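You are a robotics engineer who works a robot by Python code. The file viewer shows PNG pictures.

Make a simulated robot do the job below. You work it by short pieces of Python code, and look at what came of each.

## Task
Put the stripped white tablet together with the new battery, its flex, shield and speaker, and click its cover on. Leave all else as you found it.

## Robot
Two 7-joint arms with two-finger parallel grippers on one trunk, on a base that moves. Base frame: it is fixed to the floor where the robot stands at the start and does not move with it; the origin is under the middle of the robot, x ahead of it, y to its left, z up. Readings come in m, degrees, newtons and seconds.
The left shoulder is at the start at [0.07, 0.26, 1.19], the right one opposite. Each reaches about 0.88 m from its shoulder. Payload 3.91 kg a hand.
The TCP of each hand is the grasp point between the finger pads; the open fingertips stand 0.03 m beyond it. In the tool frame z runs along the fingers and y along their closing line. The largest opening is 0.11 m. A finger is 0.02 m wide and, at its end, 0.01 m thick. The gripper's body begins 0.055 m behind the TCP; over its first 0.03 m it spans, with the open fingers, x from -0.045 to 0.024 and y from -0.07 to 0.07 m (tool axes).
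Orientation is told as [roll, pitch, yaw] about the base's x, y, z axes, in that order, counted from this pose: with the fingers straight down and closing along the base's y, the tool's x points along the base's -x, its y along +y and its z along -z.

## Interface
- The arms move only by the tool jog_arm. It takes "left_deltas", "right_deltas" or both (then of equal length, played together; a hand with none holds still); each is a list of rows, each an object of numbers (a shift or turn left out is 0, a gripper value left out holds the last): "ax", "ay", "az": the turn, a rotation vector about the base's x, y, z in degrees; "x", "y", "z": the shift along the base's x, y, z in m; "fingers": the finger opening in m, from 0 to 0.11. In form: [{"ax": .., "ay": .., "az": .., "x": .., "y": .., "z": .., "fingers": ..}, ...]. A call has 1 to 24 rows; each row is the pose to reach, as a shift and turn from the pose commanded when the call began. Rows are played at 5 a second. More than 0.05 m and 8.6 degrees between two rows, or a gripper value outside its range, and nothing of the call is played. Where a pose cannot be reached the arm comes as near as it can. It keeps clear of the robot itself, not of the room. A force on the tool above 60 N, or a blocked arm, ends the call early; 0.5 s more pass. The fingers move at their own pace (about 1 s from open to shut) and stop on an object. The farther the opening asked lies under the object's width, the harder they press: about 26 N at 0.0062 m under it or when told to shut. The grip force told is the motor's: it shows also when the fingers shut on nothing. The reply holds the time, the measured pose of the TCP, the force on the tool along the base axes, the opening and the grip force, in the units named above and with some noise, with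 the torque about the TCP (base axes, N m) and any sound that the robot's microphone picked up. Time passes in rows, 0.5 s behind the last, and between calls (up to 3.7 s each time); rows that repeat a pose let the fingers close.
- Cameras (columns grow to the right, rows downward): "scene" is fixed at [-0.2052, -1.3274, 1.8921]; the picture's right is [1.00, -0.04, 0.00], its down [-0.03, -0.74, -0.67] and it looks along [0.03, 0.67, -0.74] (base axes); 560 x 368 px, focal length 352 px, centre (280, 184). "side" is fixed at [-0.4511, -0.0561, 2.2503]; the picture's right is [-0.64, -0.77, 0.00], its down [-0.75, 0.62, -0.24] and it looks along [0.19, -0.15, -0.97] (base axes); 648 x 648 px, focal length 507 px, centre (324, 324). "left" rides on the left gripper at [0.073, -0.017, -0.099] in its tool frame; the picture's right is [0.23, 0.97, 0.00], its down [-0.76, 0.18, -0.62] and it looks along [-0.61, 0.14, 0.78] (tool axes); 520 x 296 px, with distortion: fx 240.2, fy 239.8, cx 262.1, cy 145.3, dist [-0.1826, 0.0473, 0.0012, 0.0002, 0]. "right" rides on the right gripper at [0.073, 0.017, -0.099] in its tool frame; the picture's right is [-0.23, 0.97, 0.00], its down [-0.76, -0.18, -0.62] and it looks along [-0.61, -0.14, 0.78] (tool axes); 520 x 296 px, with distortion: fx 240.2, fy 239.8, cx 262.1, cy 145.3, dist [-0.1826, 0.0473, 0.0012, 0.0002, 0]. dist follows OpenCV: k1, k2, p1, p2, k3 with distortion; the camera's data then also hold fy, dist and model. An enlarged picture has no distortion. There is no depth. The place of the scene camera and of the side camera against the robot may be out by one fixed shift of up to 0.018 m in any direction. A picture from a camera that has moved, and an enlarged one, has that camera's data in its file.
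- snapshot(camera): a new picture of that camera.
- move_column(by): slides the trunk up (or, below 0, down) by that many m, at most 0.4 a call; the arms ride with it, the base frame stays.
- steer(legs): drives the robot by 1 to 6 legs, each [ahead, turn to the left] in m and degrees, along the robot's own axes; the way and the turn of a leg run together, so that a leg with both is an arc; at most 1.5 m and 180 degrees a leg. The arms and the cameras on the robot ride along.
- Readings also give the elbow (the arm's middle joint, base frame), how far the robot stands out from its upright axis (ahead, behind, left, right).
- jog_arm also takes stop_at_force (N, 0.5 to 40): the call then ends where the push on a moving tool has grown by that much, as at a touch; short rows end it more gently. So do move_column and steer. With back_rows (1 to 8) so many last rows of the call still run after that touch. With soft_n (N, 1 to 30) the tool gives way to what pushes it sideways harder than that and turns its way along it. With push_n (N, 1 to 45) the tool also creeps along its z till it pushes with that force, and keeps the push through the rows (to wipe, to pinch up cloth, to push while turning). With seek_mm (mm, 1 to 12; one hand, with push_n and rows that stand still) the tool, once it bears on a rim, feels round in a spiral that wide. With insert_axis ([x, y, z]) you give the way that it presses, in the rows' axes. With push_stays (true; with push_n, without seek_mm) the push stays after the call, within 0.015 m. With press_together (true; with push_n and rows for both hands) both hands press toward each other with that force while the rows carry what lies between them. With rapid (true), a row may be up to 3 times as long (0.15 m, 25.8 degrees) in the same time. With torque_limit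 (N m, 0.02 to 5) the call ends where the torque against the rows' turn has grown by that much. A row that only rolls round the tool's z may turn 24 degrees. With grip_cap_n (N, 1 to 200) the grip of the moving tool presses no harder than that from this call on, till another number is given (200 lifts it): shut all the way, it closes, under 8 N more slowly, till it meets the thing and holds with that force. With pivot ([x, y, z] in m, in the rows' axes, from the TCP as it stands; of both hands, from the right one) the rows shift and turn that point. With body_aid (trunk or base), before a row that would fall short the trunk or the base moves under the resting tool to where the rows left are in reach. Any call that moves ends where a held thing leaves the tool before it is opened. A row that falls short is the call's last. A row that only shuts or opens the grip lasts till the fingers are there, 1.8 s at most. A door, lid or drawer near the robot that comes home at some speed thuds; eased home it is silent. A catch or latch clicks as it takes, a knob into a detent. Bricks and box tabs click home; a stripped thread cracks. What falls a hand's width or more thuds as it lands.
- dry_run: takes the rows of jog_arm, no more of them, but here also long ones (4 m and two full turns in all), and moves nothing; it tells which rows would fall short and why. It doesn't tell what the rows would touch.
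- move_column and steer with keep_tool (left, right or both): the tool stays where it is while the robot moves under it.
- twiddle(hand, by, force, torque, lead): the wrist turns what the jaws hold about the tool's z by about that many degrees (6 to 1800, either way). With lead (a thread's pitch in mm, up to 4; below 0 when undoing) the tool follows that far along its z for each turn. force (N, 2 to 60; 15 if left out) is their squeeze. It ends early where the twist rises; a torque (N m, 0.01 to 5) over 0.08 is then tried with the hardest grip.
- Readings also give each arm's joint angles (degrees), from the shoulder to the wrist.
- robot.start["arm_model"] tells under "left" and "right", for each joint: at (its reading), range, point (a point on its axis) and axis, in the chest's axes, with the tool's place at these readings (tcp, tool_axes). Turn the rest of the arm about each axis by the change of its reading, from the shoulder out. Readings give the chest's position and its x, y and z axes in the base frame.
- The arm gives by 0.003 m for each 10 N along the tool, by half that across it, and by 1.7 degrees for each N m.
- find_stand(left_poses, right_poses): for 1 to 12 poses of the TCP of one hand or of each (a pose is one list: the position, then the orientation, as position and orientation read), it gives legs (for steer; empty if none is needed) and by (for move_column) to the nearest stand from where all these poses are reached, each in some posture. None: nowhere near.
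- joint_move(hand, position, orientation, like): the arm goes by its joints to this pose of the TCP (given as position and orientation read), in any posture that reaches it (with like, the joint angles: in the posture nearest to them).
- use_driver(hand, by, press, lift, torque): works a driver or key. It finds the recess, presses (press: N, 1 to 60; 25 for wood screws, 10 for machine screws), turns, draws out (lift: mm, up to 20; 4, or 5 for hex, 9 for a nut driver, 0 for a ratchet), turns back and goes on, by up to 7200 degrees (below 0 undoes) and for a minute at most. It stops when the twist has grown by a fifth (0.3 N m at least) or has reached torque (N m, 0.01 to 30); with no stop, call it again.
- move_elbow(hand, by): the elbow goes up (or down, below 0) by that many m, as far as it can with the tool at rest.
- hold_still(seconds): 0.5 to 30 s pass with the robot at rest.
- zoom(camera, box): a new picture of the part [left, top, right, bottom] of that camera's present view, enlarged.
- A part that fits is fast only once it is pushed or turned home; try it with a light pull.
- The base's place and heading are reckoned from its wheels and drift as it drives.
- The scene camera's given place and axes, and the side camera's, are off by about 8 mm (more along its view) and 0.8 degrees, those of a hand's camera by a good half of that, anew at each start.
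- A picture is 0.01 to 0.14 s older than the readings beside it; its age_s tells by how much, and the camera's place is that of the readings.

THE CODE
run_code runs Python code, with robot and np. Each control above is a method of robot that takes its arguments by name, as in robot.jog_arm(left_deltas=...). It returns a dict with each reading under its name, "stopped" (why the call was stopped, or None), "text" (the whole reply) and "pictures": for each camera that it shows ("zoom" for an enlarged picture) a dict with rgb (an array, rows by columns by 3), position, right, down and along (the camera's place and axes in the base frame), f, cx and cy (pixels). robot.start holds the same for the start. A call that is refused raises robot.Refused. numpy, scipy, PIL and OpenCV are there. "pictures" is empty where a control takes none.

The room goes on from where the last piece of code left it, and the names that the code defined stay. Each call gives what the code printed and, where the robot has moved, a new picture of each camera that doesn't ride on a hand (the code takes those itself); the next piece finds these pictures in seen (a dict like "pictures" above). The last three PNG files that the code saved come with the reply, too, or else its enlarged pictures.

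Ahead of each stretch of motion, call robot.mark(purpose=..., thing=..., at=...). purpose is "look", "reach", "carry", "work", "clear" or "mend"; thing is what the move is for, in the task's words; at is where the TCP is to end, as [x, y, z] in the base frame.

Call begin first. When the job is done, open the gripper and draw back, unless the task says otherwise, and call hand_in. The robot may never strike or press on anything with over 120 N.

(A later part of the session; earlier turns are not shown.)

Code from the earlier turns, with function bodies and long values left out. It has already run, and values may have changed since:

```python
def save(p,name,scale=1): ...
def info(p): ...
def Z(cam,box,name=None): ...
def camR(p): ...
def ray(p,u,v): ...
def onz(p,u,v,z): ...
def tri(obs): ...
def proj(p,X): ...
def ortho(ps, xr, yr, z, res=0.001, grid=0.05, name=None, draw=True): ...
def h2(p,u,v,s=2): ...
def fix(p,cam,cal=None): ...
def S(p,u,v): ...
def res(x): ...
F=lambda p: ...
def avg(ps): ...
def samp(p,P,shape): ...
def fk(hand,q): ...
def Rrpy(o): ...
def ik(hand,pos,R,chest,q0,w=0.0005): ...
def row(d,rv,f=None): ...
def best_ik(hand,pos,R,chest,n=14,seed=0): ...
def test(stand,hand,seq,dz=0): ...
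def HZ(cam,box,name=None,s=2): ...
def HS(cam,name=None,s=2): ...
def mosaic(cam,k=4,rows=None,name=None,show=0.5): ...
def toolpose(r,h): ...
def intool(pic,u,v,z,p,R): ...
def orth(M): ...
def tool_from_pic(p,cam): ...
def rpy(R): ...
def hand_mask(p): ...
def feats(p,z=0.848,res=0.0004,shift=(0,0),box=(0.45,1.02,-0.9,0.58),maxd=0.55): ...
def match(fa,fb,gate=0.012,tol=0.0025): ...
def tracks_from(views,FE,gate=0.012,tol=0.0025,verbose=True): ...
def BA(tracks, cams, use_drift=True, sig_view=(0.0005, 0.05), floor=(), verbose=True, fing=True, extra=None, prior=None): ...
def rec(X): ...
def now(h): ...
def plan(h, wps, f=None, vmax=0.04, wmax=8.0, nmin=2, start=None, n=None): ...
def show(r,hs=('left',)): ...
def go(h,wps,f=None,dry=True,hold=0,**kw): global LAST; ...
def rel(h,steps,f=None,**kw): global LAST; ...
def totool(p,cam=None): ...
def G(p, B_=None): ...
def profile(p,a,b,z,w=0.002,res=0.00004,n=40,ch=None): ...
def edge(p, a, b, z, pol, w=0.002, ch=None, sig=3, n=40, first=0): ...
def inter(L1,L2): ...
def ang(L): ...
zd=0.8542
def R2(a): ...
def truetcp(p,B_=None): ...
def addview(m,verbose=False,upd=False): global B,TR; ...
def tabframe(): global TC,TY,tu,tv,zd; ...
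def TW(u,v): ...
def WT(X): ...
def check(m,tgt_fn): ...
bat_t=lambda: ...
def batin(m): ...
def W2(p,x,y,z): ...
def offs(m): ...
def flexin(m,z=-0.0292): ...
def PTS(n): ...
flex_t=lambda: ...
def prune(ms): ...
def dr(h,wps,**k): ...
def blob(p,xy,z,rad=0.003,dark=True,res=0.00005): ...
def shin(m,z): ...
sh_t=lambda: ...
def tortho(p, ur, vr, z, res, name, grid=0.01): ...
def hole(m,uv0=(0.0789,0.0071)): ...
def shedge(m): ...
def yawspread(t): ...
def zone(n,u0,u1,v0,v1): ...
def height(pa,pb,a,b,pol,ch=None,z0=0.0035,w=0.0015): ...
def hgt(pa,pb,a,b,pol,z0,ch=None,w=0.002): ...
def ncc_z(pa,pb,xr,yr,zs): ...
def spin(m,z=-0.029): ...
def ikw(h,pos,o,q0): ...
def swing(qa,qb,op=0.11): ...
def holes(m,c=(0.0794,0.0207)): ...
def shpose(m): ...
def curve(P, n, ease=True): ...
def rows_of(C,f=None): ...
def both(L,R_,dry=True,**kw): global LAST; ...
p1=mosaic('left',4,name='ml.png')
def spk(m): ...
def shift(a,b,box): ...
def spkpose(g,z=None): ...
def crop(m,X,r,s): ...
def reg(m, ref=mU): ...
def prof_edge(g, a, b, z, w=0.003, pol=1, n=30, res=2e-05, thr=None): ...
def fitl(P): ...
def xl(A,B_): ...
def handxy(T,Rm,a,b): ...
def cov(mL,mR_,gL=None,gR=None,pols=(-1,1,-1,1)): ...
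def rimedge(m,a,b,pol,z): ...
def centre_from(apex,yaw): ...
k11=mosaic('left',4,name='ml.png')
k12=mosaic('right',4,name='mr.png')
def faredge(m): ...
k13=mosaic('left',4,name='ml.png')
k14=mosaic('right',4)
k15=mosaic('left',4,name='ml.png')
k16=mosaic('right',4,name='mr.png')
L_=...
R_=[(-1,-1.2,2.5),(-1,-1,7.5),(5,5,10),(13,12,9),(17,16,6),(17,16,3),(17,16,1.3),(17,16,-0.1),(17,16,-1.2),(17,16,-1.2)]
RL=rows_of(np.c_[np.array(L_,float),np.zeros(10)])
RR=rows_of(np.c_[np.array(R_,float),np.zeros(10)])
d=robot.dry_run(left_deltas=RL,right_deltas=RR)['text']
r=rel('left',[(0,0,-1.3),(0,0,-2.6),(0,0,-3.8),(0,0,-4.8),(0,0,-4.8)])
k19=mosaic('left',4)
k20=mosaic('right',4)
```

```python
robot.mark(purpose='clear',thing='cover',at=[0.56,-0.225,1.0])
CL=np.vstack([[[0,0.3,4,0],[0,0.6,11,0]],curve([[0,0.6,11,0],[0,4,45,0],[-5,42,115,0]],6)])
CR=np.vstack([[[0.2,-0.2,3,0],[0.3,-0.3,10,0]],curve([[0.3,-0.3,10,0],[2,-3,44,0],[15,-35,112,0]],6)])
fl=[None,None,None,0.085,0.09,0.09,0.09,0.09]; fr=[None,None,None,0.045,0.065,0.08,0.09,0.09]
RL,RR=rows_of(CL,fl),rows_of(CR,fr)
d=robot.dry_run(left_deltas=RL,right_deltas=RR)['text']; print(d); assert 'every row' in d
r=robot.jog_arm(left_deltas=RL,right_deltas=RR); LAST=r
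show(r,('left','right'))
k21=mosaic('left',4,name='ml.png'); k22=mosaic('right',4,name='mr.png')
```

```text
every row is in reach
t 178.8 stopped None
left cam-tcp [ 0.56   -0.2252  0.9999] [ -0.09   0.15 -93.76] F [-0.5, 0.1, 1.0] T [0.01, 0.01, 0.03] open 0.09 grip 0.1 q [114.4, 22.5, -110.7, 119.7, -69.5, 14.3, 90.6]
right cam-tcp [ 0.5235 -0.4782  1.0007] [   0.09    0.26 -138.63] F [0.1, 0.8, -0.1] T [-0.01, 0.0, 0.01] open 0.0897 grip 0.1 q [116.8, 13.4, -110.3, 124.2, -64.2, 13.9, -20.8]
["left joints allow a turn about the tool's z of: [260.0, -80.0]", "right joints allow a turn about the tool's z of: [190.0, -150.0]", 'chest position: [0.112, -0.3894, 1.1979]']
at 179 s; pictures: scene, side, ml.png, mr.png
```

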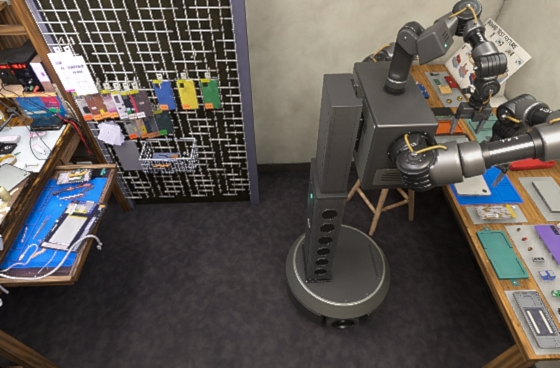

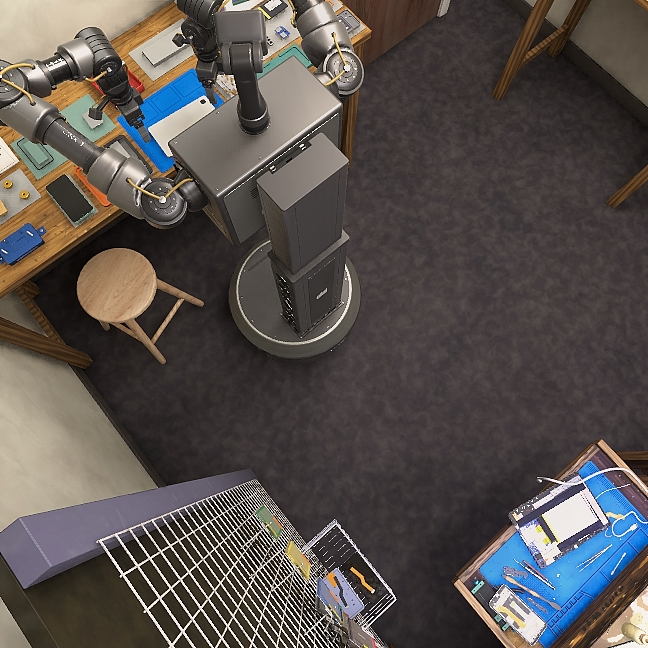

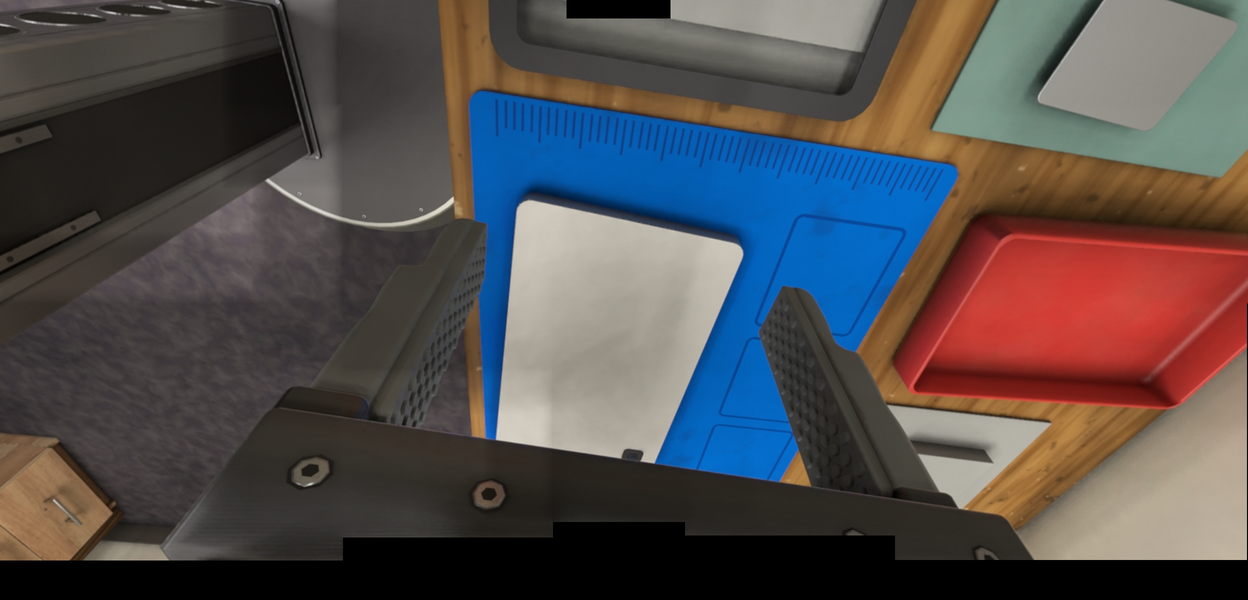

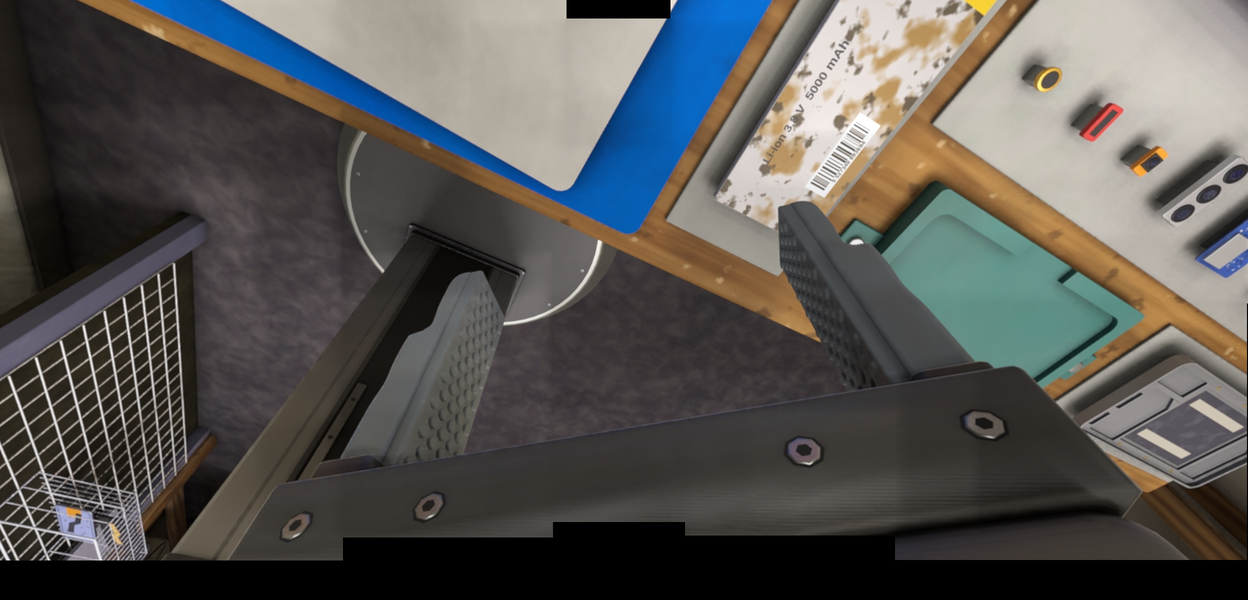

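```python
r=robot.hold_still(seconds=1.5); print([l for l in r['text'].split('\n') if 'heard' in l])
prune([k15,k16])
for m in (k21,k22):
    try: addview(m)
    except Exception as e: print(repr(e))
z=zd+0.0066
print('foot',rimedge(k21,(-0.0828,-0.045),(-0.0828,0.045),-1,z),'far',rimedge(k21,(-0.06,0.0627),(0.09,0.0627),-1,z),'near',rimedge(k21,(-0.06,-0.0627),(0.09,-0.0627),1,z),'head',rimedge(k22,(0.1275,-0.045),(0.1275,0.01),1,z))
a=HZ('left',[205,70,325,125],'z1.png')
b=Z('scene',[440,160,520,215],'z2.png')
c=Z('side',[110,40,250,180],'z3.png')
```

```text
[]
adjusted tcp [ 0.5587 -0.2263  0.999 ] [ -0.1    0.09 -93.89] n 187
adjusted tcp [ 0.5242 -0.4796  1.0002] [   0.04    0.4  -138.69] n 352
foot (np.float64(-82.32), np.float64(0.23), np.float64(0.031)) far (np.float64(62.46), np.float64(-0.28), np.float64(0.027)) near (np.float64(-62.88), np.float64(-0.33), np.float64(0.018)) head (np.float64(127.41), np.float64(0.27), np.float64(0.019))
at 180 s; pictures: scene, side, z1.png, z2.png, z3.png
```

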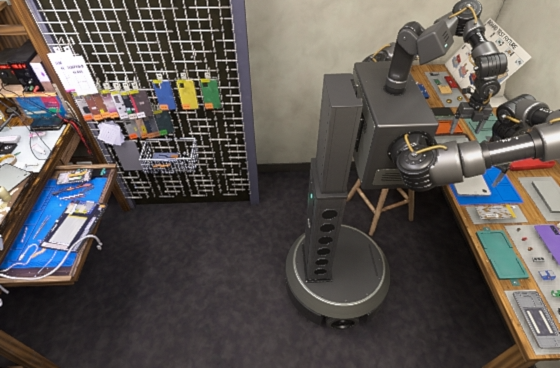

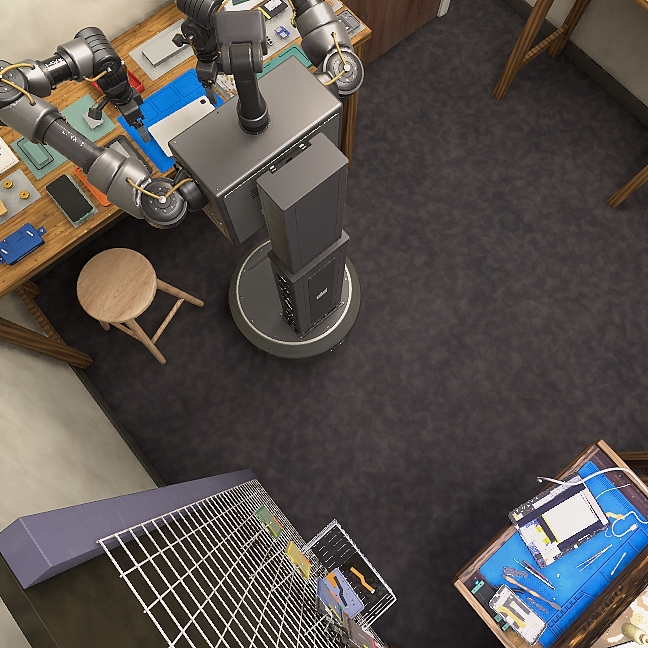

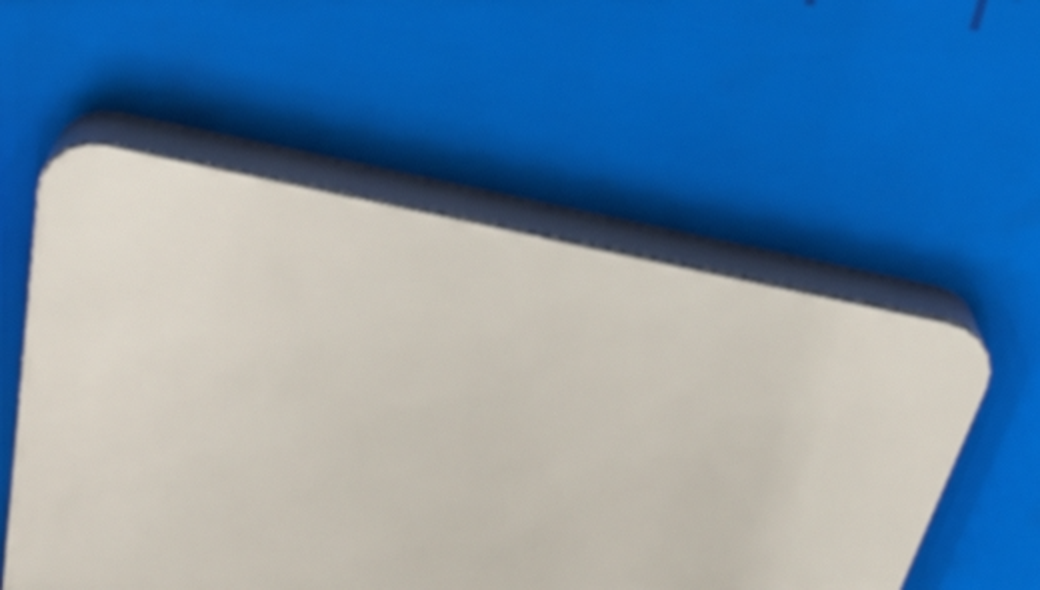

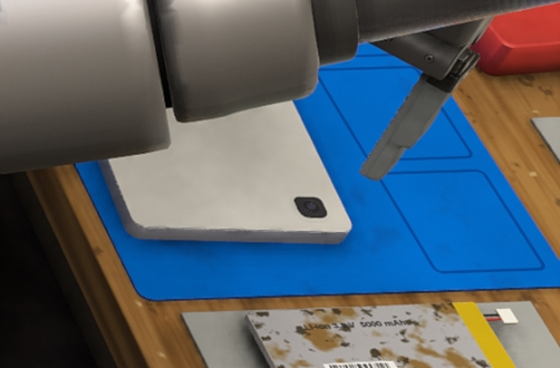

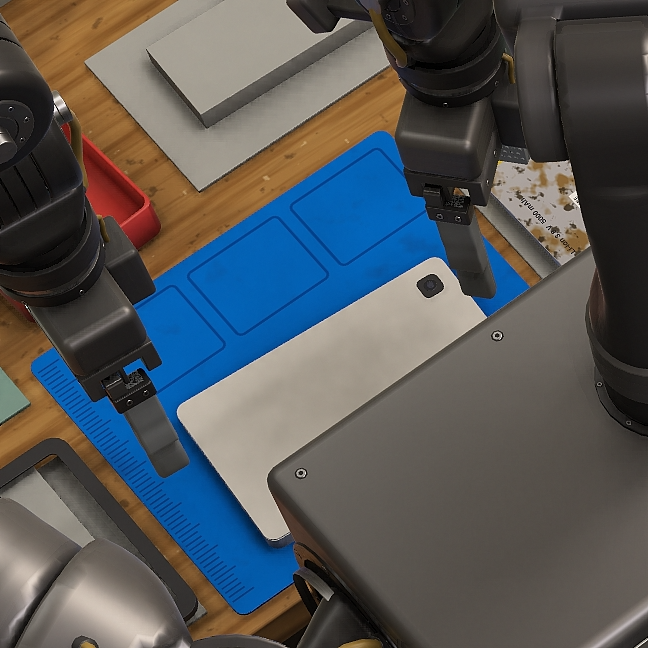

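```python
def wall(m,g):
    im=dict(g); im['rgb']=np.repeat(m['rgb'][:,:,:1],3,2)
    P=prof_edge(im,TW(-0.0828,-0.034),TW(-0.0828,0.034),zd-0.0032,w=0.002,pol=-1,n=60)
    U=np.array([WT(p) for p in P]);c,d,e=fitl(U)
    return round(c[0]*1e3,2),round(np.degrees(np.arctan(d[0]/d[1])),2),round(e*1e3,3)
for nm,m in (('p1',p1),('k19',k19),('k21',k21)):
    print(nm,'case bottom edge',wall(m,G(m)))
for nm,m in (('k15 before snap',k15),('k19',k19),('k21',k21)):
    g=F(m); im=dict(g)
    P=prof_edge(g,TW(-0.0835,-0.034),TW(-0.0835,0.034),zd+0.0075,w=0.003,pol=-1,n=60);U=np.array([WT(p) for p in P]);c,d,e=fitl(U)
    im['rgb']=np.repeat(m['rgb'][:,:,:1],3,2)
    P=prof_edge(im,TW(-0.0835,-0.034),TW(-0.0835,0.034),zd-0.002,w=0.003,pol=-1,n=60);U=np.array([WT(p) for p in P]);c2_,d2,e2=fitl(U)
    print(nm,'cover edge',round(np.degrees(np.arctan(d[0]/d[1])),2),'case edge',round(np.degrees(np.arctan(d2[0]/d2[1])),2),round(e2*1e3,3))
```

```text
p1 case bottom edge (np.float64(-82.9), np.float64(0.06), np.float64(0.014))
k19 case bottom edge (np.float64(-82.86), np.float64(0.13), np.float64(0.026))
k21 case bottom edge (np.float64(-82.74), np.float64(0.12), np.float64(0.05))
k15 before snap cover edge 0.1 case edge 0.05 0.027
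k19 cover edge 0.04 case edge -0.05 0.015
k21 cover edge 0.13 case edge 0.02 0.042
at 180 s; pictures: none, as the robot has not moved
```

Request:
hand_in()

```text
Handed in.
```

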